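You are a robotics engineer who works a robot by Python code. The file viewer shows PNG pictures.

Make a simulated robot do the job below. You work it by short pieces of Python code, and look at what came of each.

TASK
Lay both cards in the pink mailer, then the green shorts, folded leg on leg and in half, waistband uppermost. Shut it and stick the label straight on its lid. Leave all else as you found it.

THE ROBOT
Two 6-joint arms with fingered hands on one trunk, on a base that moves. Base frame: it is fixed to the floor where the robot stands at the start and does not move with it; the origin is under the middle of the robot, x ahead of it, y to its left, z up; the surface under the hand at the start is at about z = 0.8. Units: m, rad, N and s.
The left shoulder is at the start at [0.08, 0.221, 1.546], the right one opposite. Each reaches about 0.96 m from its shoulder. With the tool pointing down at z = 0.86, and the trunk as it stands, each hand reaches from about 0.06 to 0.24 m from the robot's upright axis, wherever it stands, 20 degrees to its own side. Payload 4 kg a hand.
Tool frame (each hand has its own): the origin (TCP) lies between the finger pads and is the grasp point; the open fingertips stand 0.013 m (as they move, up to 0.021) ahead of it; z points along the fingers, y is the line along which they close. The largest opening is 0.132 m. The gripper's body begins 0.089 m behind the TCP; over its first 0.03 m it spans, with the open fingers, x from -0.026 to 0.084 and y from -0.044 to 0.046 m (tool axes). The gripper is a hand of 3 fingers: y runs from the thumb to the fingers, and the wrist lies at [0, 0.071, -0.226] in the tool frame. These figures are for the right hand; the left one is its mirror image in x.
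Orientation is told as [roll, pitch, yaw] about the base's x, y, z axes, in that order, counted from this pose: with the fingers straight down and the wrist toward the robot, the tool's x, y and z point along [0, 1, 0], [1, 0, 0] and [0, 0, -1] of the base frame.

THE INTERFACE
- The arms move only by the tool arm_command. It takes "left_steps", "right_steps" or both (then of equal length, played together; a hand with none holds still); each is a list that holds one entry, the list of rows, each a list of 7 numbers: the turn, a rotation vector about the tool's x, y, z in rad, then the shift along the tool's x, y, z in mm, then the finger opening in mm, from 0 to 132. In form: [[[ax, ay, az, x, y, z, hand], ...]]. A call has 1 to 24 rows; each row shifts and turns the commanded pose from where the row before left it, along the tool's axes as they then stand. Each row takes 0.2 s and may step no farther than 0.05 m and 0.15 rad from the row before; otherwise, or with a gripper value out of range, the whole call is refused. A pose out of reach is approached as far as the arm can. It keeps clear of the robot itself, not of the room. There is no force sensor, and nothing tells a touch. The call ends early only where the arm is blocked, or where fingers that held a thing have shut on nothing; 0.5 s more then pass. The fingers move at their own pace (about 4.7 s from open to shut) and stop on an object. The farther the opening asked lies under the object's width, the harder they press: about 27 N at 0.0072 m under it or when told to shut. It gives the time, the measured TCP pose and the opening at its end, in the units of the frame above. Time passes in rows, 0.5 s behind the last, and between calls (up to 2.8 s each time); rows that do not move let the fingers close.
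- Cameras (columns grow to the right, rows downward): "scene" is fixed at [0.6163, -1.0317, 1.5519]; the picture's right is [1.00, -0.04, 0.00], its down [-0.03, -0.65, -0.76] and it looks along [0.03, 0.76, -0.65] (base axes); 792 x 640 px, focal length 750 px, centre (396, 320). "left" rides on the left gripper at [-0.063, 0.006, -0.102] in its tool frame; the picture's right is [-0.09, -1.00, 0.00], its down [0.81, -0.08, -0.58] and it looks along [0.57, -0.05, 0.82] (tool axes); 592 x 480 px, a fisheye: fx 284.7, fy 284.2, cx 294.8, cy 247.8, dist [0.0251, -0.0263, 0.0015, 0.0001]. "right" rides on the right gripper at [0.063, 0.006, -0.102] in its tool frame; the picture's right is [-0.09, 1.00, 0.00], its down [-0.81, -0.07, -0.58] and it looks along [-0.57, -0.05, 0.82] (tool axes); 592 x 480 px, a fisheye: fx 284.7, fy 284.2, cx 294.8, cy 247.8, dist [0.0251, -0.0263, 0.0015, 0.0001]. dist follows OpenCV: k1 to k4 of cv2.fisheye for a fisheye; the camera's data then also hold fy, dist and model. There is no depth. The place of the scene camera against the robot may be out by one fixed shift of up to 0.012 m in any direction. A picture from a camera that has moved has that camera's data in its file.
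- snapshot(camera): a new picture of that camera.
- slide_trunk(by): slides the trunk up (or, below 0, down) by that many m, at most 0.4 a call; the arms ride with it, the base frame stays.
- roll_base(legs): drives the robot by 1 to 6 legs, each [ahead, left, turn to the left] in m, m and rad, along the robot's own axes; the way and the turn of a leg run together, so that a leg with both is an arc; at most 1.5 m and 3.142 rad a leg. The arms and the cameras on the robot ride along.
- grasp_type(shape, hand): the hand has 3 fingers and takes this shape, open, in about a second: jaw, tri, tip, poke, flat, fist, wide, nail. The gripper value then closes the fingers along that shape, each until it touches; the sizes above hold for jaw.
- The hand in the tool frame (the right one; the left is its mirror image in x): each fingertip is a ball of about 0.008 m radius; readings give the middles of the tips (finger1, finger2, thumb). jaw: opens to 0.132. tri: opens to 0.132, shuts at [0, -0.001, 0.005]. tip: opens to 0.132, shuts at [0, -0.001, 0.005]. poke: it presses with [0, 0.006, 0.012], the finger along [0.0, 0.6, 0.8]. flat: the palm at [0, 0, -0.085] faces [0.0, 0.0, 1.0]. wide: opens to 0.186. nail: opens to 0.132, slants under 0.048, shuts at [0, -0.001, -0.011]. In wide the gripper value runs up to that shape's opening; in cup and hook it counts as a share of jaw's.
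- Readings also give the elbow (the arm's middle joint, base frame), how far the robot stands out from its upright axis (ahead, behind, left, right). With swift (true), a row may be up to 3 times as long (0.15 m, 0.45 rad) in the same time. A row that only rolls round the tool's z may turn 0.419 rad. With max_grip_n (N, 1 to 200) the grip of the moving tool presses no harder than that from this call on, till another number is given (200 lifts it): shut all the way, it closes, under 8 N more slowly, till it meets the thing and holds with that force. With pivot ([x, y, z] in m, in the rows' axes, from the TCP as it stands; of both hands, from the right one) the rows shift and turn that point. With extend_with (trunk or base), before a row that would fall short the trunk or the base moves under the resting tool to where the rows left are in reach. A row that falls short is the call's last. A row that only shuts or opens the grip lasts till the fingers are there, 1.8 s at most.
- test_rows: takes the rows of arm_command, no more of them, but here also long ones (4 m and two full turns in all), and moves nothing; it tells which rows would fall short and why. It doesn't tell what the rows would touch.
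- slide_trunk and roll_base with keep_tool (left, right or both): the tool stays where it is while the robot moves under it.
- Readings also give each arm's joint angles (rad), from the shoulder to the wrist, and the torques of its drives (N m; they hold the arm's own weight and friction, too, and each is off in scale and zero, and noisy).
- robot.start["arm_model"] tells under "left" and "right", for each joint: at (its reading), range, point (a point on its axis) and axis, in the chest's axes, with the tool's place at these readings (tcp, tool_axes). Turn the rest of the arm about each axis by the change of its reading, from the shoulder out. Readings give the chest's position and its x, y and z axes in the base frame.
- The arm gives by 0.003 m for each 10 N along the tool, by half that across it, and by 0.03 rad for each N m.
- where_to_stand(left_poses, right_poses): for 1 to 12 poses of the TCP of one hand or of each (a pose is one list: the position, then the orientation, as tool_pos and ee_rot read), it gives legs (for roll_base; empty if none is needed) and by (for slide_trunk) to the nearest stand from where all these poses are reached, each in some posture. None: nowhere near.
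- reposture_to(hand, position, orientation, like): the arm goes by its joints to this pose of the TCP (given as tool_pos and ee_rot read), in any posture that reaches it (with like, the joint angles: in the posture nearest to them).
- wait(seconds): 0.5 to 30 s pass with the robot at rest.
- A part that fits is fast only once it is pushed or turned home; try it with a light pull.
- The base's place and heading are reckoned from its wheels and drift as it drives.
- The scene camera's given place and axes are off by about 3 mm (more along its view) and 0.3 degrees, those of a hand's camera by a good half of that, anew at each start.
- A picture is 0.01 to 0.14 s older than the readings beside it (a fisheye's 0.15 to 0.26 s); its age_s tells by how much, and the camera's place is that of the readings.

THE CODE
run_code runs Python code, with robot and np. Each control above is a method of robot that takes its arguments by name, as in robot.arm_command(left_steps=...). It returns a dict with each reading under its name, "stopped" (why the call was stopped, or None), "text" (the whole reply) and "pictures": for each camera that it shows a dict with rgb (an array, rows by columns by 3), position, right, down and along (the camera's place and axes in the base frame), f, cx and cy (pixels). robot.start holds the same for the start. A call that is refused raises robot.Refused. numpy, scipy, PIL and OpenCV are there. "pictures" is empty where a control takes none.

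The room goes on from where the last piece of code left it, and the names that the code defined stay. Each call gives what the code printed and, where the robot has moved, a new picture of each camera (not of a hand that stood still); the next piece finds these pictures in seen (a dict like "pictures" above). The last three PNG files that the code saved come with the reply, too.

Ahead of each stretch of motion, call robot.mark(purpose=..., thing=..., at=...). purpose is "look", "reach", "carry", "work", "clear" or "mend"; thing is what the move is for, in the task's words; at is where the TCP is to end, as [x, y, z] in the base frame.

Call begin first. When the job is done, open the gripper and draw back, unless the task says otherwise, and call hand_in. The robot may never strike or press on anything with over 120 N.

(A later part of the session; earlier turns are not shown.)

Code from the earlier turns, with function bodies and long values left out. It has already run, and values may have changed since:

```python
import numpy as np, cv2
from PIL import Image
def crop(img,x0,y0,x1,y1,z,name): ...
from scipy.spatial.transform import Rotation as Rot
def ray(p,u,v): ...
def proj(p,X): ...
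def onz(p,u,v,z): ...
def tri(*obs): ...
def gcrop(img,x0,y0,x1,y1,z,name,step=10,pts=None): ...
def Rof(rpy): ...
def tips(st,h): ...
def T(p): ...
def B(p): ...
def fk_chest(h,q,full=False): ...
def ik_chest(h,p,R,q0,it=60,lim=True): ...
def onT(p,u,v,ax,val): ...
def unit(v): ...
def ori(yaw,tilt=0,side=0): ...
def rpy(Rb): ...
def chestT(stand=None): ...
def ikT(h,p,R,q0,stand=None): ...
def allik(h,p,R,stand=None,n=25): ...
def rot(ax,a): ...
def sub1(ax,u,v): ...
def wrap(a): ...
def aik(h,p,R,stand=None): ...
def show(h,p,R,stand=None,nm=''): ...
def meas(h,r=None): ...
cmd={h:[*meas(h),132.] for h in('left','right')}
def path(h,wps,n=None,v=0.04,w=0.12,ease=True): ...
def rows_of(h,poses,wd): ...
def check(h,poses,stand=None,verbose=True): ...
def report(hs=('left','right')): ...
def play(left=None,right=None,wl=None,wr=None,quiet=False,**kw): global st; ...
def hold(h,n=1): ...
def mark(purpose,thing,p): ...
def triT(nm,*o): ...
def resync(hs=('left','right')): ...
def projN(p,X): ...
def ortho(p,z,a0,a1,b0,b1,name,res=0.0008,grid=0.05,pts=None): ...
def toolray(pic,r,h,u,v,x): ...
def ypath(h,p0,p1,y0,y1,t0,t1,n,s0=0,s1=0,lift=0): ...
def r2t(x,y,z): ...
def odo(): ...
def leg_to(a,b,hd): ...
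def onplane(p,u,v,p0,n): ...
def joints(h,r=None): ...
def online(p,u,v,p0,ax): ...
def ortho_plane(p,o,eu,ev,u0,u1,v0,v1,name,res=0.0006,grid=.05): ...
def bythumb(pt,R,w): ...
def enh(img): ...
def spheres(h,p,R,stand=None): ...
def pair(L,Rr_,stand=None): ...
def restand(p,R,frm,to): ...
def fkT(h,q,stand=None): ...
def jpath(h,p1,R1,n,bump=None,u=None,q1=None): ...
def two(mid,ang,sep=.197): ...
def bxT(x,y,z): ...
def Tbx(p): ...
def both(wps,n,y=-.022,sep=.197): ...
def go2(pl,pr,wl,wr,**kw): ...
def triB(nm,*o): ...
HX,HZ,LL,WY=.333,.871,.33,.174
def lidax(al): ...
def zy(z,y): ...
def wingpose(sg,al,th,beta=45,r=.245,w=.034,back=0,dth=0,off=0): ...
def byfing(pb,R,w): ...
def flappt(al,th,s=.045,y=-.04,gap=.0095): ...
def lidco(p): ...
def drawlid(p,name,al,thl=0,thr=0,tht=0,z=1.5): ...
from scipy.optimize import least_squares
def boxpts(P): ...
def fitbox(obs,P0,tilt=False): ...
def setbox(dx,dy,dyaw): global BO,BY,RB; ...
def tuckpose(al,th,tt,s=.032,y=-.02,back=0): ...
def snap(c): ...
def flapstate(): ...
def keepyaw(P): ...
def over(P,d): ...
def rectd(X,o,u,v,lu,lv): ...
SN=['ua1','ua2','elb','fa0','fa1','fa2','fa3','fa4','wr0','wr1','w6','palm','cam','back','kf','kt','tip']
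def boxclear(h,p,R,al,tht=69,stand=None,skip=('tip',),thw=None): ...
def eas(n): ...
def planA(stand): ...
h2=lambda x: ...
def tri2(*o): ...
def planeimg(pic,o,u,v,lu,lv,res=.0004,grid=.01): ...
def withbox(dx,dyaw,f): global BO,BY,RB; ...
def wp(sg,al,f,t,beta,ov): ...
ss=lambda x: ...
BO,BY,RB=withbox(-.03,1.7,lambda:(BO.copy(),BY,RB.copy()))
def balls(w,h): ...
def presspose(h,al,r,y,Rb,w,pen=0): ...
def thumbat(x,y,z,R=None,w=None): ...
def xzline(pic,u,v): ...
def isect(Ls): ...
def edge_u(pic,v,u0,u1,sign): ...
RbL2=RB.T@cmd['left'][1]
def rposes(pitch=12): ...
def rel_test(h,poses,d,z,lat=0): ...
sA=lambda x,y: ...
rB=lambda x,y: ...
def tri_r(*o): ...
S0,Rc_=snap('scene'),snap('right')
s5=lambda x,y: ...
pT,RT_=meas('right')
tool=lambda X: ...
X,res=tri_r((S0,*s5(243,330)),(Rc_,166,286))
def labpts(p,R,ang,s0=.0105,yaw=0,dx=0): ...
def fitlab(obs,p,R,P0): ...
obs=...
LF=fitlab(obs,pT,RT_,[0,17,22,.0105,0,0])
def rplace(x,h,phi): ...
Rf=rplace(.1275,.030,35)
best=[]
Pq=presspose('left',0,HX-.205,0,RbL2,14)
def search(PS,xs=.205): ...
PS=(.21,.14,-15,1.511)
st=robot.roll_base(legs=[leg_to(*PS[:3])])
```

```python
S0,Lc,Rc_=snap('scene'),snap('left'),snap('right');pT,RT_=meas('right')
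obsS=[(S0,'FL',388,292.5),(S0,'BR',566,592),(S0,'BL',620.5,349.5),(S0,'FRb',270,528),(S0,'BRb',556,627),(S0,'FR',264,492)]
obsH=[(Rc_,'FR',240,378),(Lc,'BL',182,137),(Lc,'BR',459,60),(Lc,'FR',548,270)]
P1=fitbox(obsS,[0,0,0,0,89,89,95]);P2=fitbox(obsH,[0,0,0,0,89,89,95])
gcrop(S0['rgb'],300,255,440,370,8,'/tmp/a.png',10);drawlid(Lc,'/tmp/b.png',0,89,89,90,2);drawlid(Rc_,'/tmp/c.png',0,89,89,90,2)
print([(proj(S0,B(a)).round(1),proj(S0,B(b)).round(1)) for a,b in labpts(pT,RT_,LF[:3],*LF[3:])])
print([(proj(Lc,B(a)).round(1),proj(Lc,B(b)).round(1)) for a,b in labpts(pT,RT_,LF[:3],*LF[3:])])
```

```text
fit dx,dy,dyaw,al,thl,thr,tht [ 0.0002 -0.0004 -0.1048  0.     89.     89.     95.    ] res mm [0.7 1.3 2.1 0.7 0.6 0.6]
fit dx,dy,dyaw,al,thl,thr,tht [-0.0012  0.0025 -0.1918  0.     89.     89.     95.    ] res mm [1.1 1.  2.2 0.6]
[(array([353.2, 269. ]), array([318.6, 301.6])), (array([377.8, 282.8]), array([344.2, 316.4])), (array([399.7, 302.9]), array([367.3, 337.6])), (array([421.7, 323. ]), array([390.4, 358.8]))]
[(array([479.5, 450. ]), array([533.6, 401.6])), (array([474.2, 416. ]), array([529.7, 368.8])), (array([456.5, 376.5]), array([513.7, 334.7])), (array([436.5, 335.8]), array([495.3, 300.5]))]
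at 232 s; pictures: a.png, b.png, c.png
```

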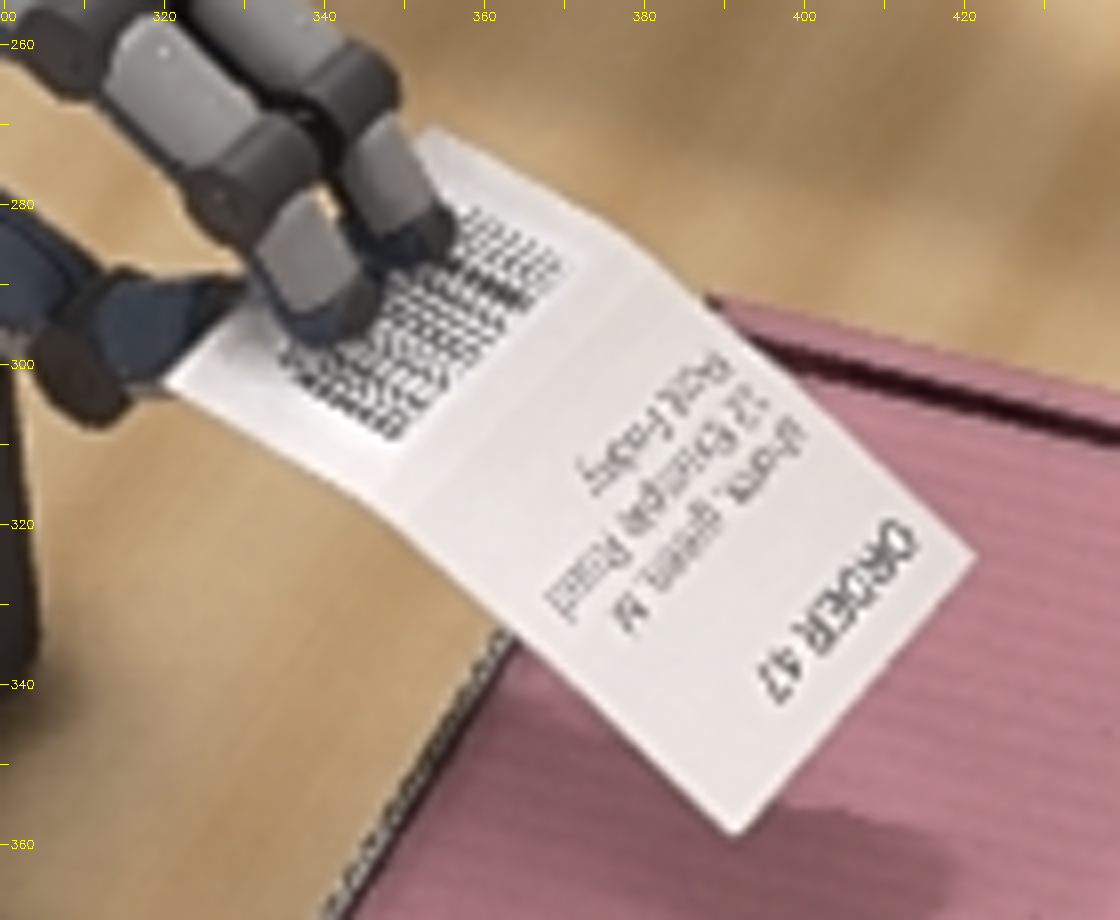

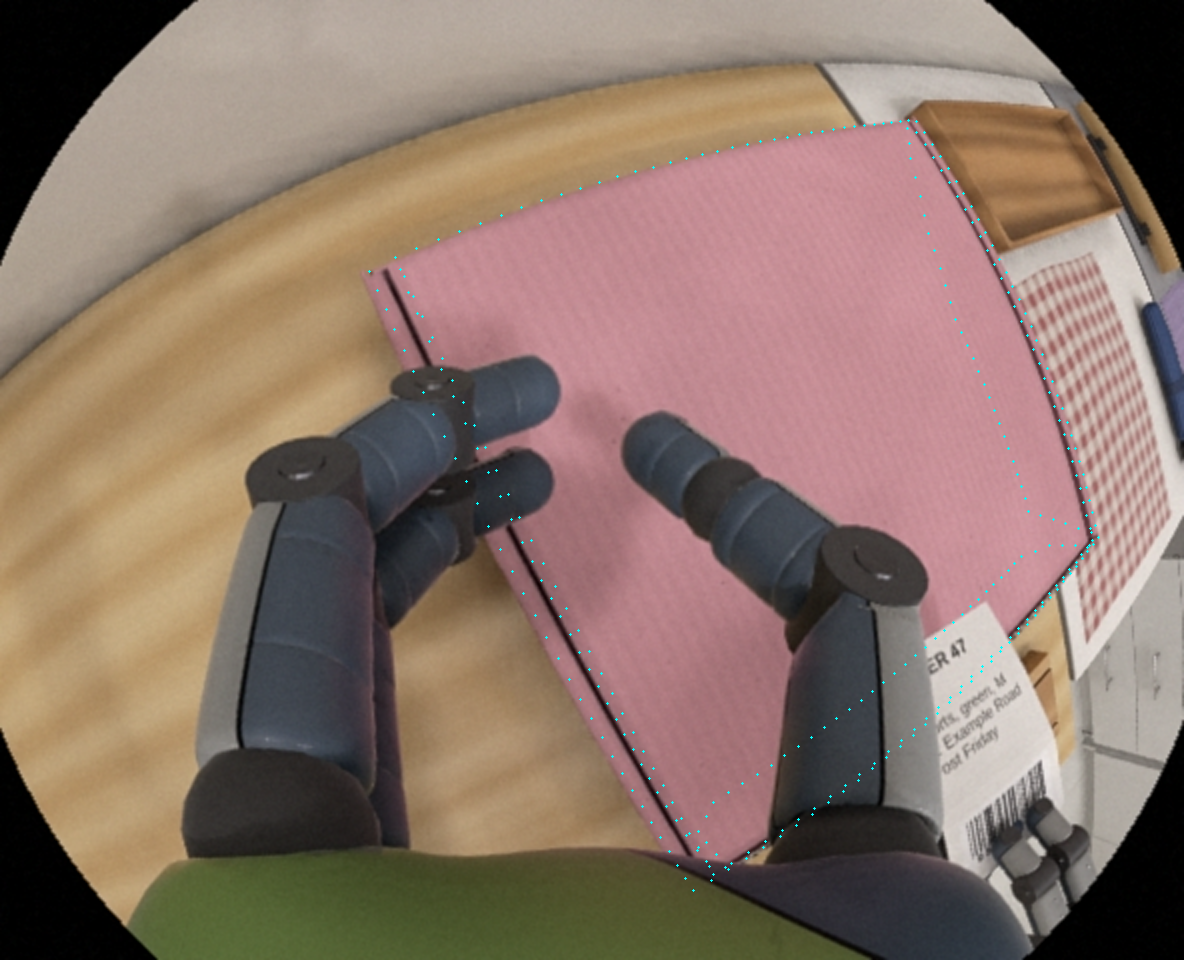

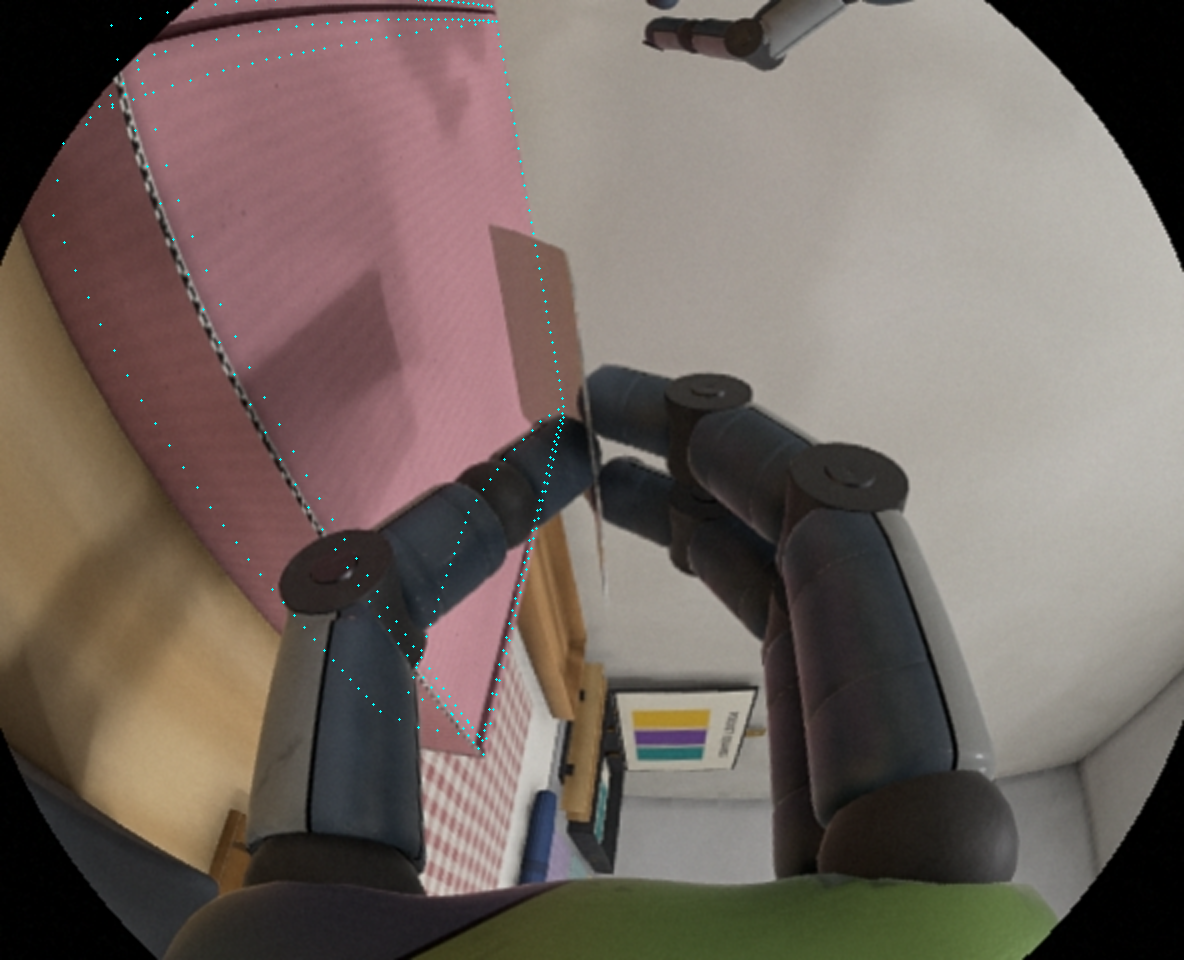

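```python
setbox(-.001,.002,-.15);ZL=.870;XF=.224
def laypose(gam,phi,up=0,xf=XF):
    psi=np.radians(phi+LF[0]);g=np.radians(gam);s=.038-LF[3]
    R=RB@ori(0,-90+phi)@rot([0,1,0],np.radians(-LF[4]))
    c=bxT(xf-.076*np.cos(g)-s*np.cos(psi),0,ZL+up+.076*np.sin(g)+s*np.sin(psi))
    return c-R@[LF[5],0,.0045],R
P0=laypose(39.5,18);print([Tbx(q).round(4) for q in labpts(*P0,[LF[0],21.5,21.5],*LF[3:])[3]],[Tbx(q).round(4) for q in labpts(*P0,[LF[0],21.5,21.5],*LF[3:])[0]])
pr=path('right',[laypose(39.5,16,.025,XF-.004),P0],v=.03,w=.08)
n0=len(pr)
for u in eas(9): pr.append(laypose(39.5+(1.5-39.5)*u,18+(44-18)*u))
def lrot(az,el,ro):
    z=np.array([np.cos(np.radians(el))*np.cos(np.radians(az)),np.cos(np.radians(el))*np.sin(np.radians(az)),-np.sin(np.radians(el))]);return zy(z,np.array([0,0,1.]))@rot([0,0,1],np.radians(ro))
def dab(x,y,Rb,dz=0,w=14):
    m=balls(w,'left')[:2].mean(0);return bxT(*(np.array([x,y,ZL+.008+dz])-Rb@m)),RB@Rb
for az,el in[(-60,60),(-66,60),(-72,60),(-66,66)]:
    Q=dab(.192,0,lrot(az,el,180));print(az,el,np.round(pair(Q,pr[-1]),3))
RbP=lrot(-66,62,180);H=dab(.196,.02,RbP,.045)
pl=path('left',[H],n=len(pr))
print('min pair',min(pair(a,b)[0] for a,b in zip(pl,pr)),[round(min(v[0] for v in boxclear('right',*P_,0,tht=90).values()),3) for P_ in pr])
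check('left',pl);check('right',pr)
```

```text
[array([0.224 , 0.0385, 0.87  ]), array([ 0.224 , -0.0385,  0.87  ])] [array([0.13  , 0.0385, 0.9323]), array([ 0.13  , -0.0385,  0.9323])]
-60 60 [0.004 0.796 0.568 0.687 0.608]
-66 60 [0.009 0.734 0.568 0.693 0.608]
-72 60 [0.013 0.648 0.568 0.701 0.608]
-66 66 [0.009 0.72  0.568 0.695 0.608]
min pair 0.03768748845241223 [0.069, 0.057, 0.049, 0.049, 0.048, 0.047, 0.044, 0.032, 0.021, 0.022, 0.022, 0.021, 0.02, 0.02, 0.018, 0.017, 0.016, 0.015]
left n 18 min margin 0.64 maxD 0.659 min elbow z 1.15 max dq 0.06 j6 range -1.36 -0.66 end [-0.24  0.4   1.05  1.1  -0.66  1.88]
right n 18 min margin 0.57 maxD 0.608 min elbow z 1.13 max dq 0.18 j6 range -1.44 -0.84 end [-0.29  0.2   1.35  0.01 -1.44 -0.01]
at 232 s; pictures: none, as the robot has not moved
```

```python
def pairinfo(L,Rr_):
    a,ra,*_=spheres('left',*L);b,rb,*_=spheres('right',*Rr_);M=np.linalg.norm(a[:,None]-b[None],axis=2)-ra[:,None]-rb[None]
    ix=np.dstack(np.unravel_index(np.argsort(M.ravel())[:3],M.shape))[0];return [(SN[i],SN[j],round(float(M[i,j]),3)) for i,j in ix]
for az,el,x in[(-66,62,.192),(-66,62,.2),(-70,56,.2),(-72,60,.2)]:
    Q=dab(x,0,lrot(az,el,180));print(az,el,x,pairinfo(Q,pr[-1]),round(aik('left',*Q)[1],3))
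mark('carry','label',pr[-1][0])
ok=go2(pl,pr,[14]*len(pl),[0]*len(pr),max_grip_n=10)
gcrop(snap('scene')['rgb'],360,330,540,480,6,'/tmp/a.png',10)
```

```text
-66 62 0.192 [('back', 'kf', 0.009), ('palm', 'kf', 0.01), ('kf', 'tip', 0.021)] 0.693
-66 62 0.2 [('back', 'kf', 0.012), ('palm', 'kf', 0.015), ('kf', 'tip', 0.027)] 0.698
-70 56 0.2 [('back', 'kf', 0.016), ('palm', 'kf', 0.02), ('kf', 'tip', 0.029)] 0.705
-72 60 0.2 [('back', 'kf', 0.017), ('palm', 'kf', 0.02), ('kf', 'tip', 0.031)] 0.706
left n 18 min margin 0.64 maxD 0.659 min elbow z 1.15 max dq 0.06 j6 range -1.36 -0.66 end [-0.24  0.4   1.05  1.1  -0.66  1.88]
right n 18 min margin 0.57 maxD 0.608 min elbow z 1.13 max dq 0.18 j6 range -1.44 -0.84 end [-0.29  0.2   1.35  0.01 -1.44 -0.01]
clear 0.038
left p [ 0.8643 -0.0634  0.9337] err [ 1.  -0.2 -0.8] roterr [ 0.001 -0.     0.003] w 0.0133 q [-0.24  0.38  1.08  1.09 -0.66  1.89] tq [0.3, 17.57, 1.11, 9.5, 0.39, 0.4, -0.09]
right p [ 0.789  -0.0743  0.8958] err [ 0.6 -0.3 -0.6] roterr [-0.002  0.     0.001] w 0.0 q [-0.29  0.18  1.37  0.01 -1.44 -0.  ] tq [-1.98, 15.03, 0.89, 6.21, 0.25, 0.21, 0.05]
t 237.0 stopped None chest [0.21  0.143 1.511]
at 237 s; pictures: scene, right, left, a.png
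```

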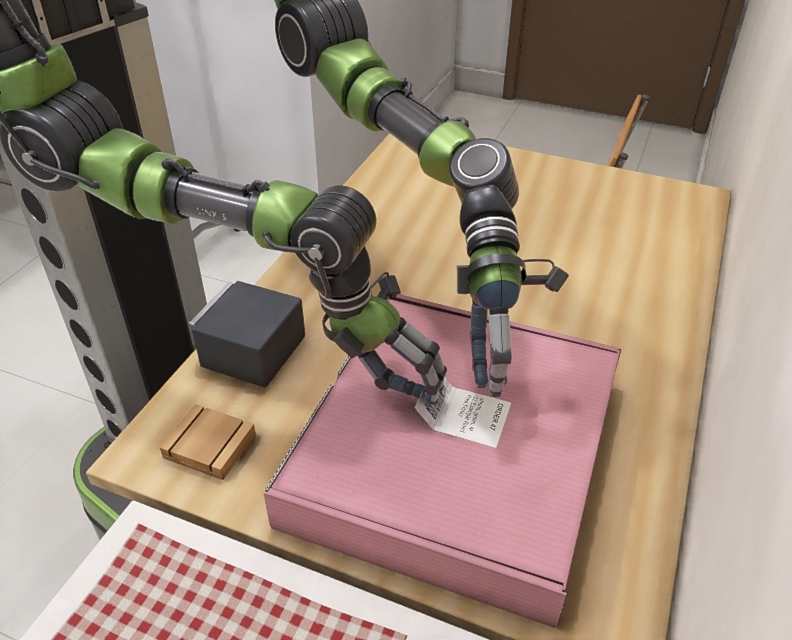

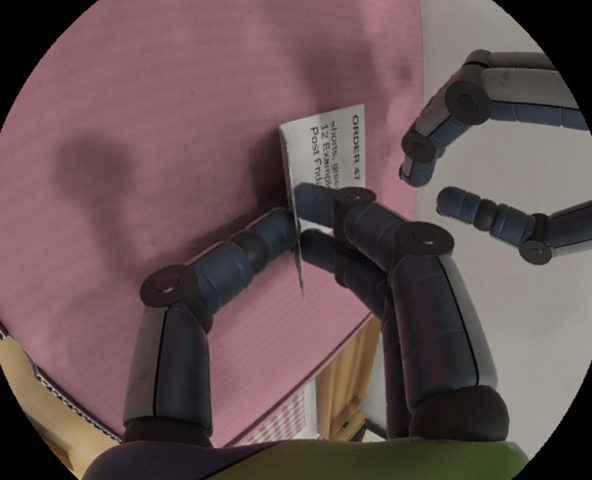

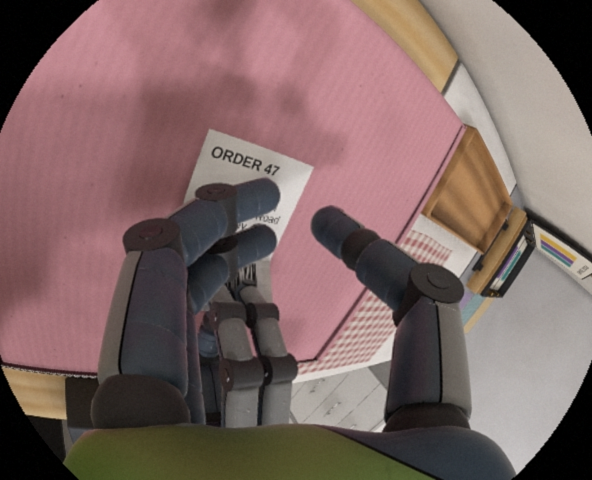

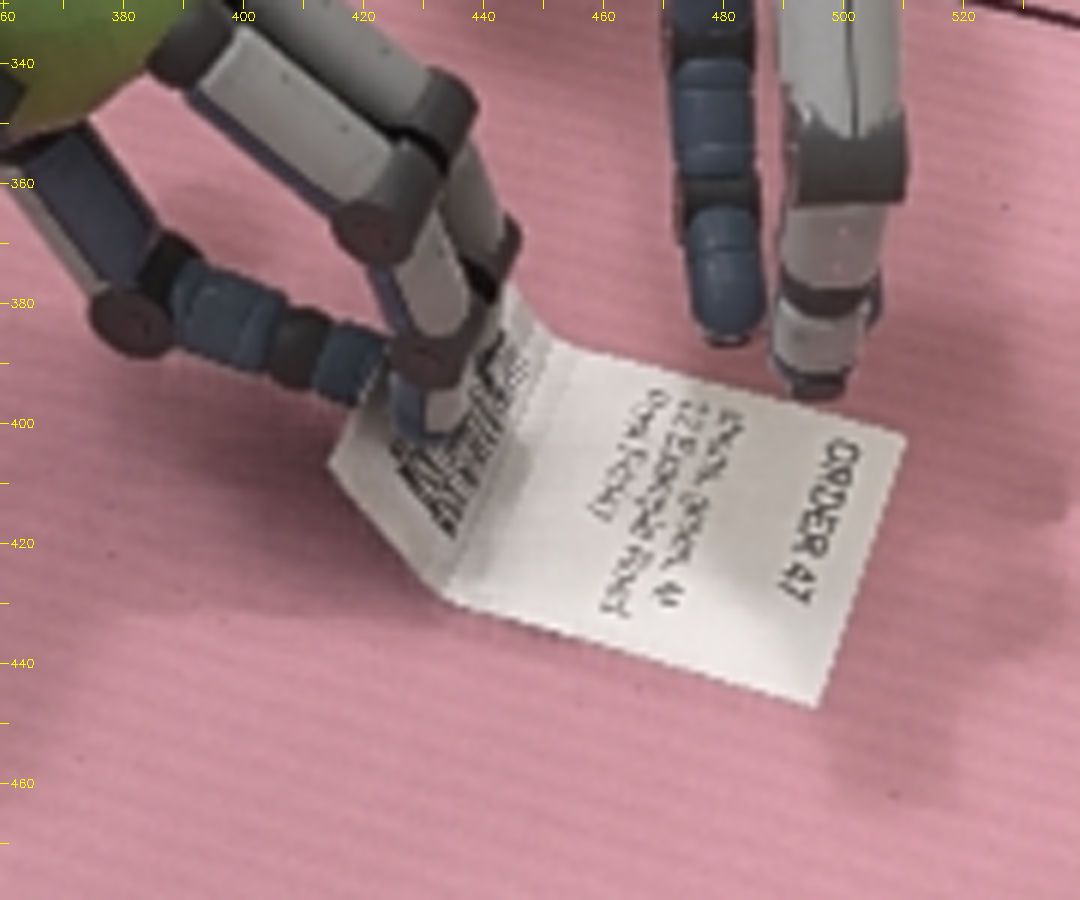

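```python
S0,Lc,Rc_=snap('scene'),snap('left'),snap('right');s6=lambda x,y:(360+x/6-.5,330+y/6-.5)
fl,fr,hr,hl=[Tbx(onT(S0,*s6(*q),2,.8703)) for q in[(907,435),(818,708),(445,598),(556,343)]]
print('scene',fl.round(4),fr.round(4),hr.round(4),hl.round(4));ang=lambda d:round(np.degrees(np.arctan2(d[1],d[0])),2)
print('far edge',ang(fl-fr)-90,'right edge',ang(fr-hr),'left edge',ang(fl-hl))
fl2,fr2=[Tbx(onT(Lc,*q,2,.8703)) for q in[(209.5,128.5),(313,167.5)]];print('left cam',fl2.round(4),fr2.round(4),ang(fl2-fr2)-90)
a_,b_=[Tbx(onT(S0,u,v,2,.869)) for u,v in[(264,492),(566,592)]];c_=Tbx(onT(S0,620.5,349.5,2,.869));print('box edges in same picture',ang(b_-a_),ang(c_-b_)-90)
print('farL tri',Tbx(tri2((S0,*s6(907,435)),(Lc,209.5,128.5),(Rc_,364,104))).round(4),'hingeL',Tbx(tri2((S0,*s6(556,343)),(Rc_,279,125))).round(4))
```

```text
scene [0.2215 0.0368 0.8703] [ 0.2233 -0.0391  0.8703] [ 0.147  -0.0386  0.8703] [0.1462 0.036  0.8703]
far edge 1.3700000000000045 right edge -0.42 left edge 0.62
left cam [0.222  0.041  0.8703] [ 0.2229 -0.0332  0.8703] 0.6800000000000068
box edges in same picture 0.17 0.15000000000000568
farL tri [0.222  0.0399 0.8694] hingeL [0.1466 0.038  0.8694]
at 237 s; pictures: none, as the robot has not moved
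```

```python
Q0=dab(.196,0,RbP,.006);Q1=dab(.196,0,RbP,-.0065)
pl=path('left',[dab(.197,.004,RbP,.02),Q0],v=.018,ease=False)+[dab(.196,0,RbP,z) for z in(.001,-.003,-.0055,-.0065,-.0065)]
print(len(pl),pairinfo(Q1,tuple(cmd['right'][:2])));check('left',pl)
mark('work','label',Q1[0]);play(left=pl,wl=14)
pR,RR=cmd['right'][:2];zt=RR[:,2];yt=RR[:,1]
A=pR+yt*.004
pr=[(pR+yt*.004*u,RR) for u in(.3,.7,1)]
sv=list(cmd['right']);cmd['right'][0]=A
pr+=path('right',[(A-zt*.018,RR),(A-zt*.06-RB[:,0]*.02+[0,0,.01],RR),(bxT(.0,-.10,1.0),RR)],v=.03);cmd['right']=sv
wr=[8,14,14,14,14]+list(np.linspace(14,50,len(pr)-4)[1:])
check('right',pr);print(min(pair(Q1,P_)[0] for P_ in pr))
if not st['stopped']:
    mark('clear','label',pr[-1][0]);play(right=pr,wr=wr);report(('left',))
gcrop(snap('scene')['rgb'],360,330,540,480,6,'/tmp/a.png',10)
```

```text
8 [('back', 'kf', 0.006), ('palm', 'kf', 0.009), ('kf', 'tip', 0.022)]
left n 8 min margin 0.68 maxD 0.698 min elbow z 1.18 max dq 0.10 j6 range -0.62 -0.55 end [-0.27  0.51  0.72  1.4  -0.55  1.53]
left p [ 0.8656 -0.0842  0.8866] err [ 1.8 -1.   3.6] roterr [ 0.001 -0.003  0.001] w 0.0133 q [-0.27  0.49  0.75  1.37 -0.55  1.56] tq [-0.08, 13.42, 1.14, 4.47, -0.54, 0.34, -0.15]
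t 239.2 stopped None chest [0.209 0.143 1.511]
right n 13 min margin 0.21 maxD 0.608 min elbow z 1.13 max dq 0.12 j6 range -1.8 -1.44 end [ 0.01 -0.09  1.98  0.04 -1.8  -0.3 ]
0.0018158640347551366
right p [ 0.6662 -0.1779  0.9998] err [ 0.5  0.5 -0.2] roterr [-0.002  0.001  0.001] w 0.0497 q [ 0.01 -0.09  1.99  0.04 -1.8  -0.3 ] tq [-1.16, 9.92, 0.48, 6.12, 0.18, 0.14, 0.1]
t 243.2 stopped None chest [0.207 0.143 1.511]
left p [ 0.8658 -0.0858  0.8889] err [ 2.  -2.6  5.9] roterr [ 0.003 -0.002  0.003] w 0.0135 q [-0.27  0.5   0.74  1.37 -0.55  1.56] tq [1.58, 10.4, 1.12, 2.96, -0.97, 0.61, -0.3]
t 243.2 stopped None chest [0.207 0.143 1.511]
at 243 s; pictures: scene, right, left, a.png
```

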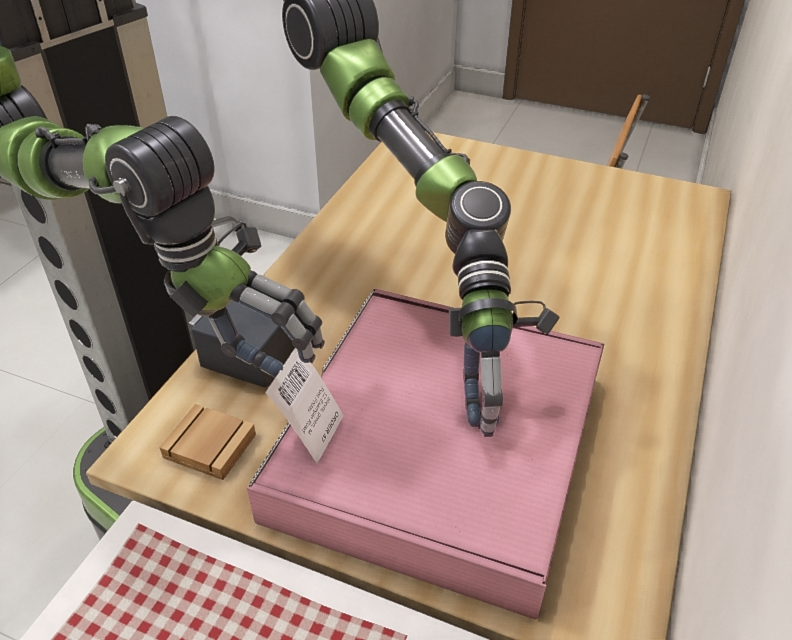

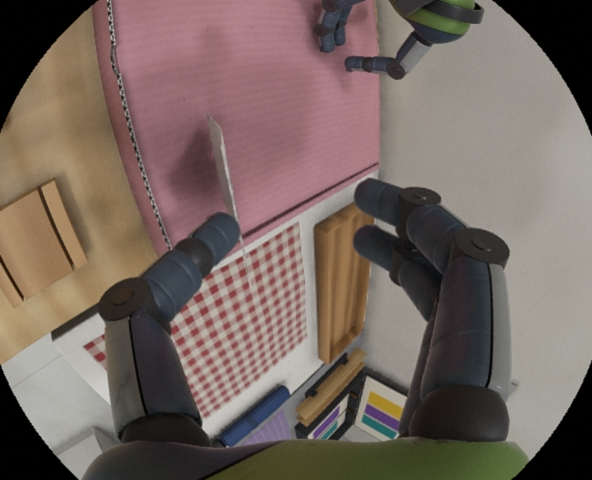

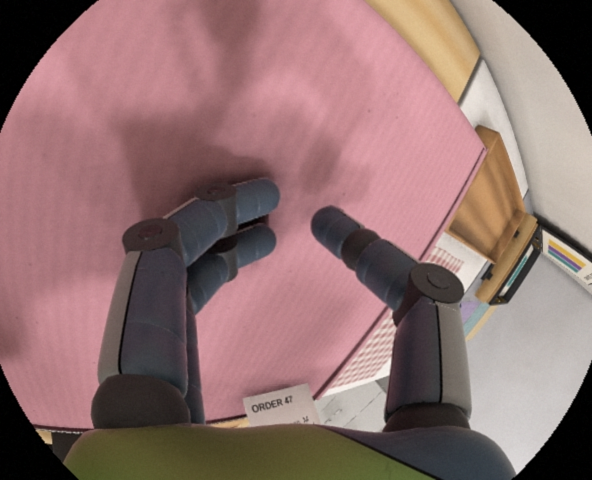

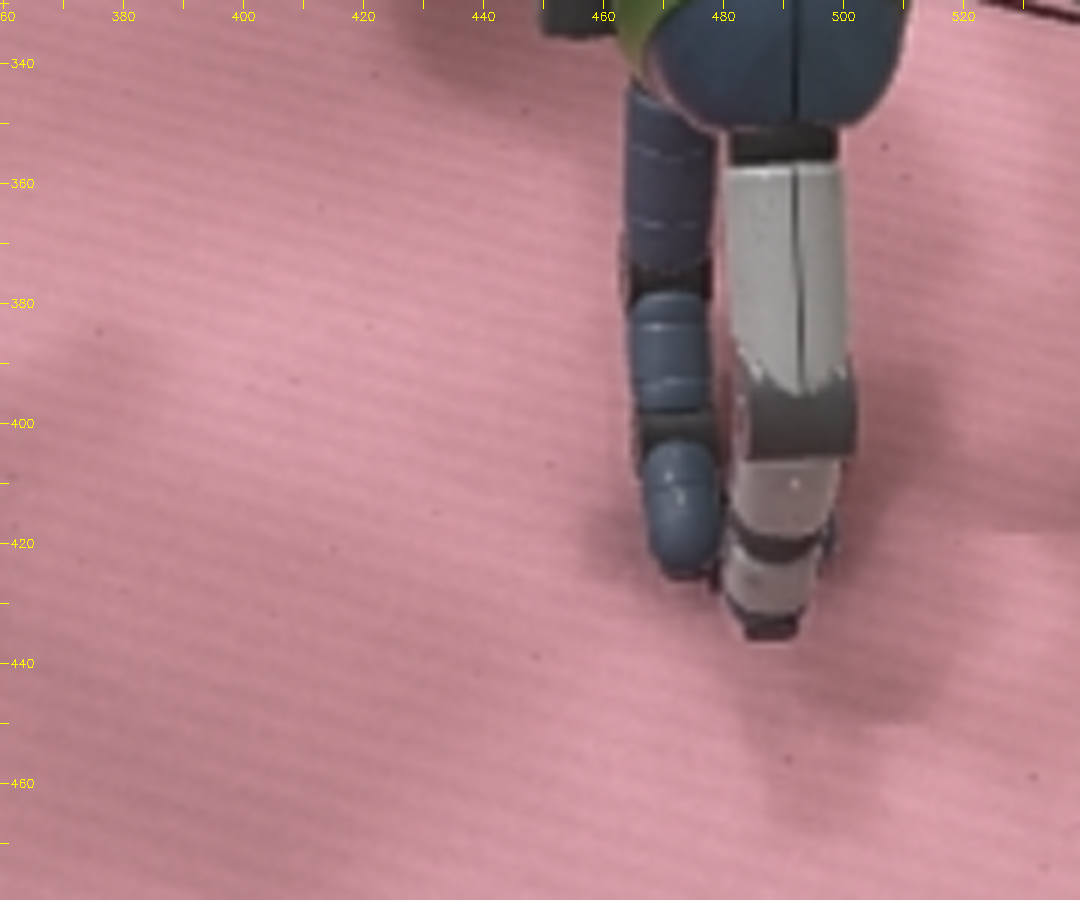

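```python
S1,Lc1,Rc1=snap('scene'),snap('left'),snap('right')
print(st['text'][:900])
gcrop(S1['rgb'],225,310,365,470,7,'/tmp/a.png',10);gcrop(Rc1['rgb'],170,100,290,310,5,'/tmp/b.png',10)
A_=np.asarray(S0['rgb']).astype(np.uint8)[470:635,245:585];B_=np.asarray(S1['rgb']).astype(np.uint8)[464:629,230:570]
Image.fromarray(cv2.resize(np.vstack([A_,B_]),None,fx=3.5,fy=3.5,interpolation=cv2.INTER_CUBIC)).save('/tmp/c.png')
```

```text
time: 243.2
left_tool_pos: [0.7484, -0.4437, 0.8889]
left_ee_rot: [-0.004, 0.492, 1.576]
left_width: 0.0135
left_shape: jaw
left_fingertips: [[-0.0118, 0.0151, 0.0045], [0.0127, 0.0155, 0.0044], [-0.0002, -0.016, 0.0043]]
left_joint angles: [-0.272, 0.501, 0.0, 0.744, 1.374, -0.553, 1.555]
left_joint torques: [1.58, 10.4, 1.12, 2.96, -0.97, 0.61, -0.3]
left_elbow: [0.571, -0.016, 1.2]
right_tool_pos: [0.5286, -0.4428, 0.9998]
right_ee_rot: [0.012, -0.805, -0.412]
right_width: 0.0497
right_shape: jaw
right_fingertips: [[0.0121, 0.0323, 0.0045], [-0.0115, 0.0332, 0.0057], [-0.0003, -0.0342, 0.0043]]
right_joint angles: [0.01, -0.093, 0.0, 1.99, 0.04, -1.796, -0.297]
right_joint torques: [-1.16, 9.92, 0.48, 6.12, 0.18, 0.14, 0.1]
right_elbow: [0.169, -0.179, 1.134]
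right joints allow a turn about the tool's z of: [3.316, -2.443]
trunk travel left (down, up): [-0.763, 0.077]
robot x, y, head
at 243 s; pictures: a.png, b.png, c.png
```

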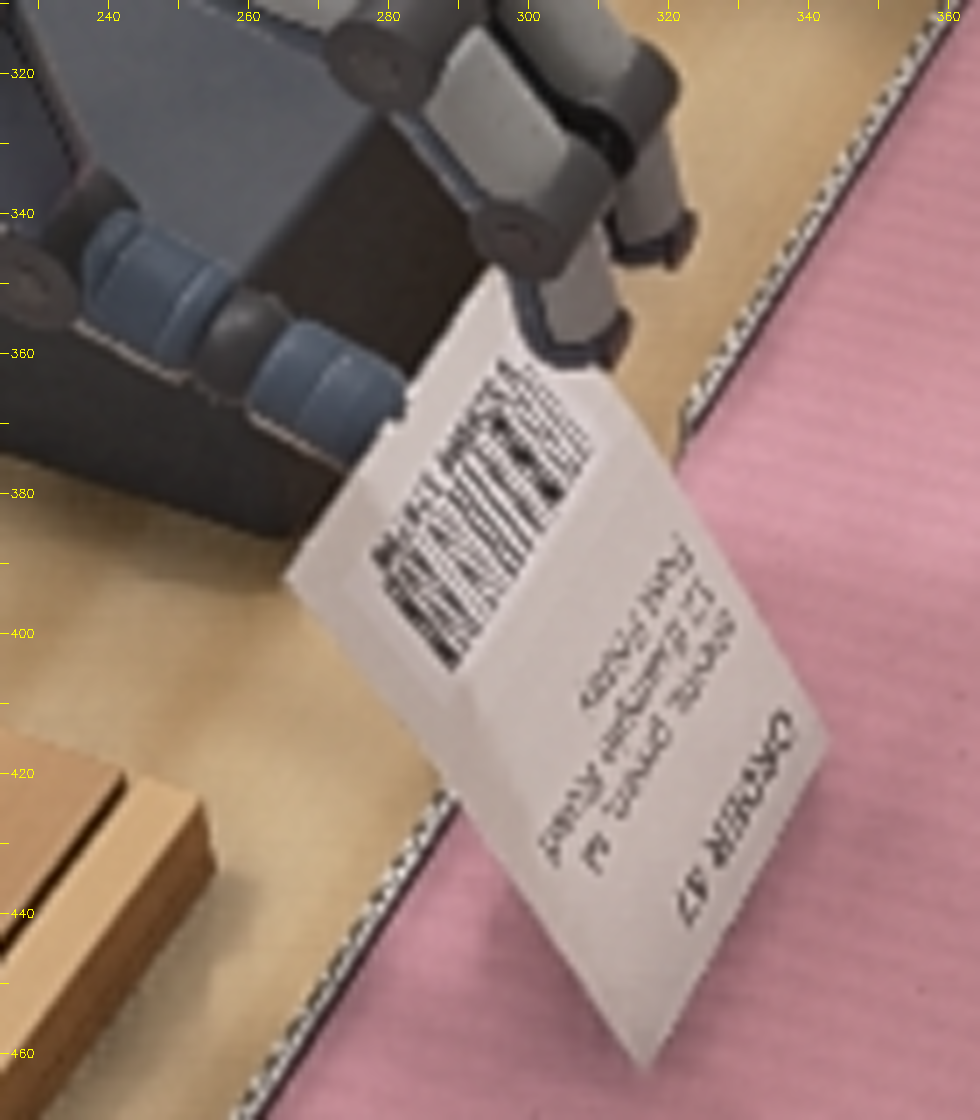

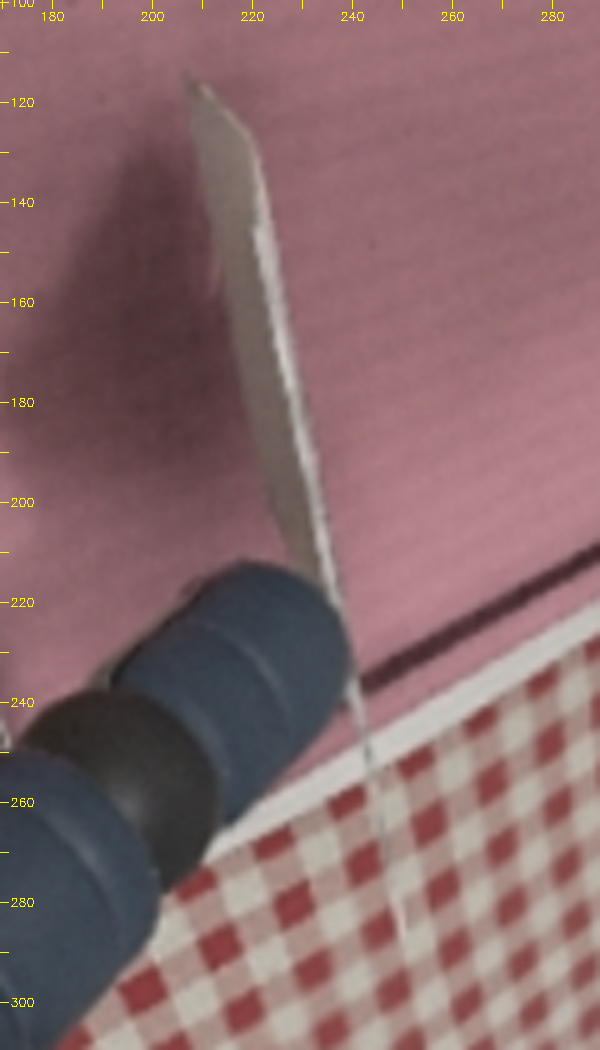

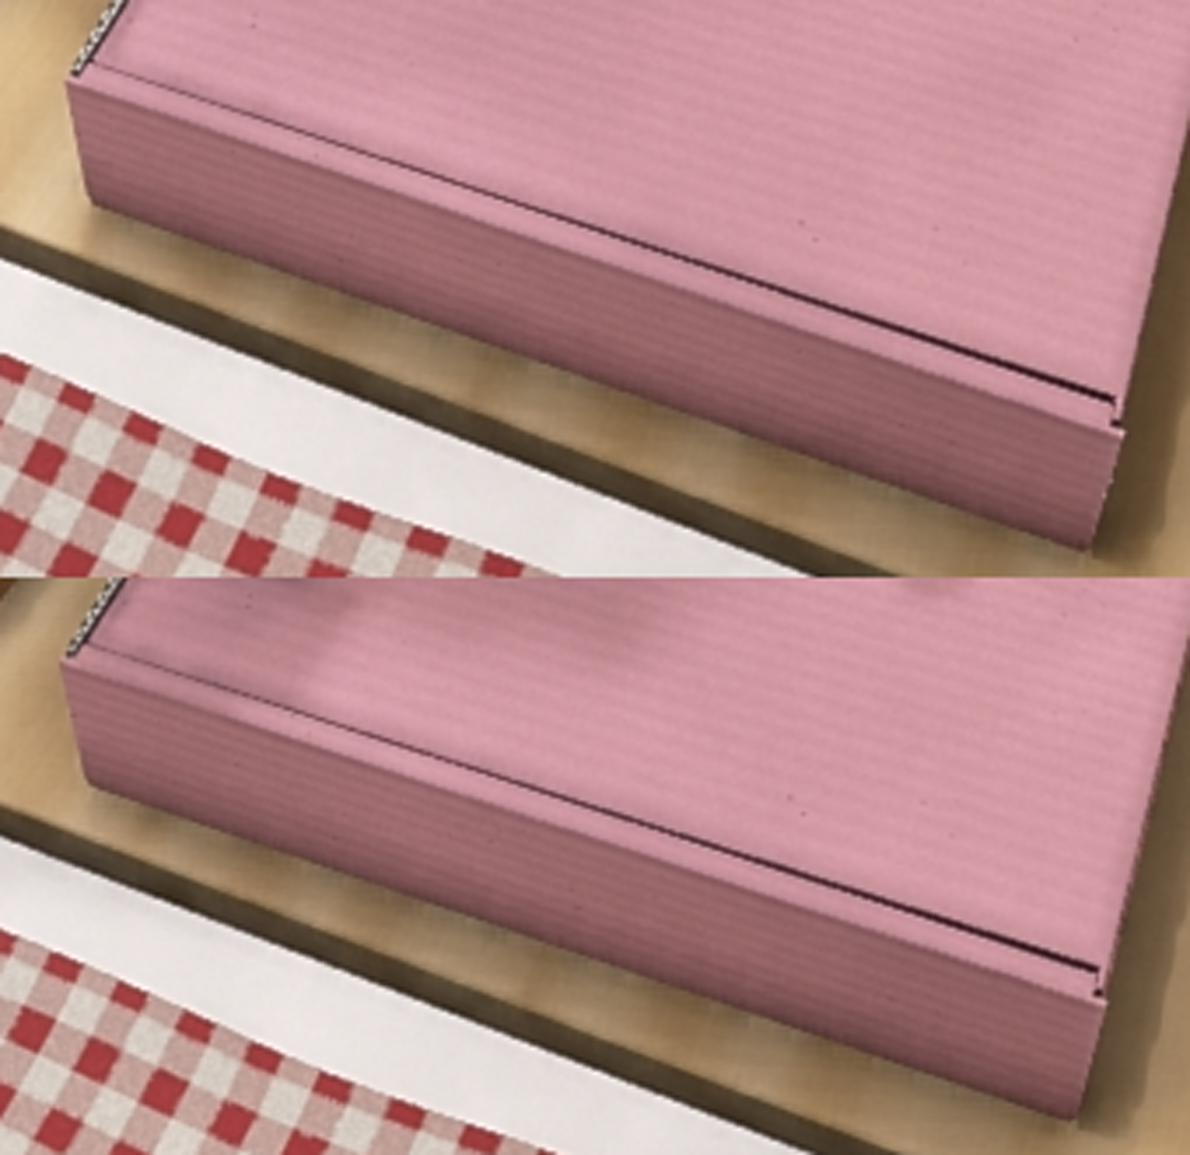

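```python
obsS=[(S1,'FL',373.5,290),(S1,'BR',547,584),(S1,'BL',603.5,343),(S1,'FRb',255,522),(S1,'BRb',537.5,619),(S1,'FR',248.5,486.5)]
P1=fitbox(obsS,[0,0,0,0,89,89,95]);P2=fitbox([(Lc1,'BR',488,152),(Lc1,'FR',314,399),(Rc1,'BR',380,171)],[0,0,0,0,89,89,95])
s7=lambda x,y:(225+x/7-.5,310+y/7-.5);r5=lambda x,y:(170+x/5-.5,100+y/5-.5)
obsL=[(S1,0,0,*s7(497,266)),(S1,0,1,*s7(285,577)),(S1,3,0,*s7(830,745)),(S1,3,1,*s7(643,1070)),(Rc1,3,0,*r5(188,78)),(Rc1,0,1,*r5(407,955)),(Lc1,3,0,243,398),(Lc1,3,1,307,383)]
def lab2(P):
    """near-edge centre (box frame), yaw, roll, tab slope, body slope"""
    Rz=RB@rot([0,0,1],np.radians(P[3]))@rot([1,0,0],np.radians(P[4]));c=bxT(*P[:3]);d=lambda a:Rz@[np.cos(np.radians(a)),0,-np.sin(np.radians(a))]
    Q=[c,c+d(P[5])*.038];Q+=[Q[1]+d(P[6])*.038,Q[1]+d(P[6])*.076];return [(q+Rz[:,1]*.038,q-Rz[:,1]*.038) for q in Q]
def fitlab2(obs,P0):
    def f(P):
        L=lab2(P);r=[]
        for pic,i,j,u,v in obs:
            o,d=ray(pic,u,v);e=B(L[i][j])-o;r+=list((e-d*(e@d))*1000)
        return np.array(r)
    s=least_squares(f,P0,x_scale=[.001]*3+[1]*4);print('label',s.x.round(4),np.linalg.norm(s.fun.reshape(-1,3),axis=1).round(1));return s.x
L2=fitlab2(obsL,[-.015,-.1,.98,0,0,50,60])
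th=Tbx(T(tips(st,'right')[2]));d=th-L2[:3];a=np.radians(L2[5]);print('thumb',th.round(4),'along tab',d@[np.cos(a),0,-np.sin(a)],'normal',d@[np.sin(a),0,np.cos(a)],'y',d[1])
```

```text
fit dx,dy,dyaw,al,thl,thr,tht [-0.02   -0.0024  0.5     0.     89.     89.     95.    ] res mm [2.  1.3 0.8 1.4 0.6 1. ]
fit dx,dy,dyaw,al,thl,thr,tht [-0.0101  0.0059 -1.8429  0.     89.     89.     95.    ] res mm [2.5 1.8 1.8]
label [-0.0118 -0.1023  0.9741  0.3268  2.5238 55.6432 67.3765] [2.6 1.6 1.4 1.6 0.8 1.8 0.6 1.3]
thumb [-0.0201 -0.0997  0.9722] along tab -0.0031154259476909906 normal -0.007929699534639413 y 0.002590252796842163
at 243 s; pictures: none, as the robot has not moved
```

```python
setbox(-.021,0,.45);print(BO,BY)
RbP=lrot(-70,58,180);H=dab(.20,.028,RbP,.05)
pL,RL=cmd['left'][:2];pl=path('left',[(pL+[0,0,.02],RL),H],n=6)
Rh=RB@ori(0,-90+32)
Ph=bythumb(bxT(.132,-.002,.968),Rh,18)
pr=path('right',[Ph],n=11);wr=list(50+(18-50)*eas(11));pl+=[H]*5
print(min(pair(a,b)[0] for a,b in zip(pl,pr)),pairinfo(H,Ph))
mark('mend','label',Ph[0])
ok=go2(pl,pr,[14]*11,wr)
S1,Lc1,Rc1=snap('scene'),snap('left'),snap('right')
gcrop(S1['rgb'],360,300,520,460,7,'/tmp/a.png',10)
```

```text
[ 0.6421 -0.079   0.    ] 1.936036038644529
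0.02804772187706145 [('back', 'kf', 0.028), ('kt', 'tip', 0.03), ('palm', 'kf', 0.033)]
left n 11 min margin 0.70 maxD 0.696 min elbow z 1.17 max dq 0.11 j6 range -0.73 -0.56 end [-0.21  0.33  1.13  1.22 -0.73  1.77]
right n 11 min margin 0.22 maxD 0.532 min elbow z 1.13 max dq 0.04 j6 range -1.79 -1.44 end [-0.29  0.06  1.69  0.   -1.44 -0.01]
clear 0.028
left p [ 0.8455 -0.0539  0.9397] err [ 0.7 -0.3 -0.5] roterr [-0.002 -0.002  0.   ] w 0.0135 q [-0.21  0.31  1.16  1.2  -0.73  1.78] tq [0.32, 16.76, 1.04, 9.35, 0.5, 0.34, -0.09]
right p [ 0.7812 -0.0765  0.9852] err [ 1.  -0.2 -0.2] roterr [ 0.001 -0.002  0.002] w 0.0166 q [-0.29  0.05  1.71  0.   -1.45 -0.01] tq [-1.5, 11.16, 0.84, 6.76, 0.09, 0.24, 0.09]
t 246.9 stopped None chest [0.21  0.143 1.511]
at 248 s; pictures: scene, right, left, a.png
```

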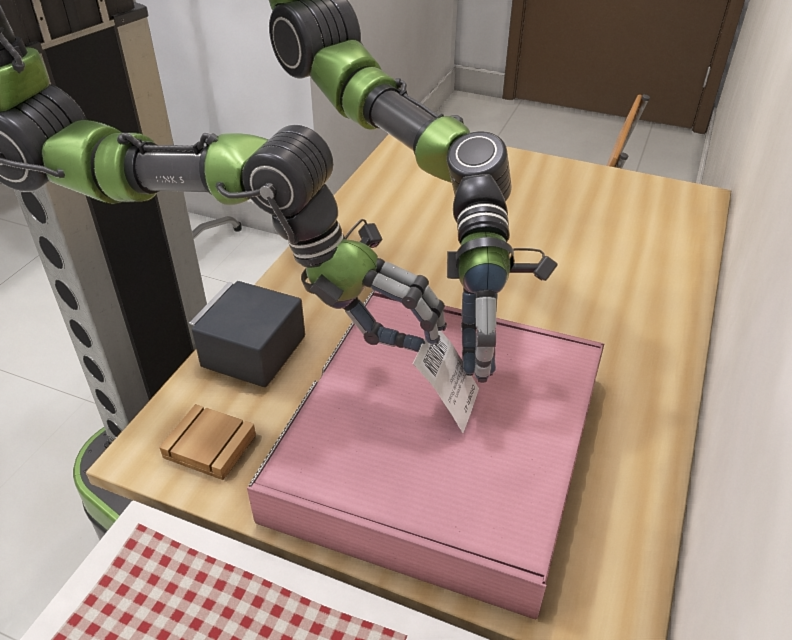

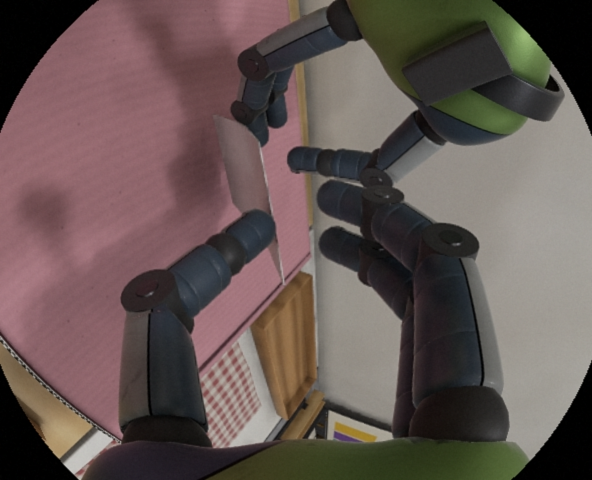

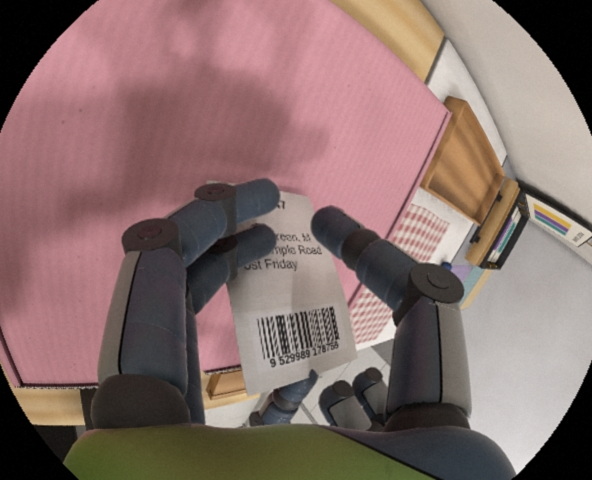

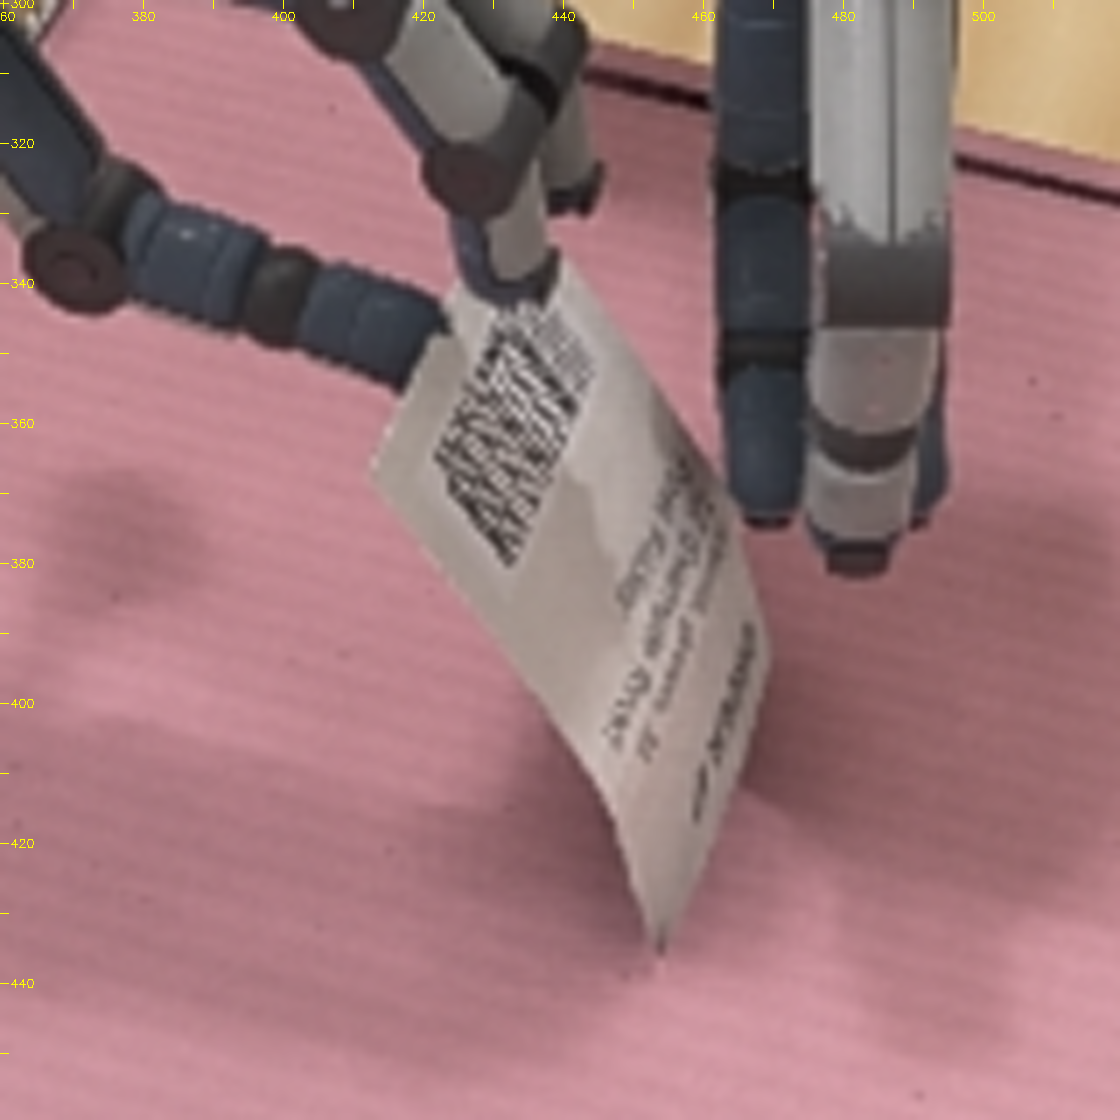

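```python
S1,Lc1,Rc1=snap('scene'),snap('left'),snap('right')
gcrop(S1['rgb'],400,320,490,450,9,'/tmp/a.png',10);gcrop(Rc1['rgb'],190,100,330,300,5,'/tmp/b.png',10);gcrop(Lc1['rgb'],190,170,400,420,4,'/tmp/c.png',20)
```

```text
at 248 s; pictures: a.png, b.png, c.png
```

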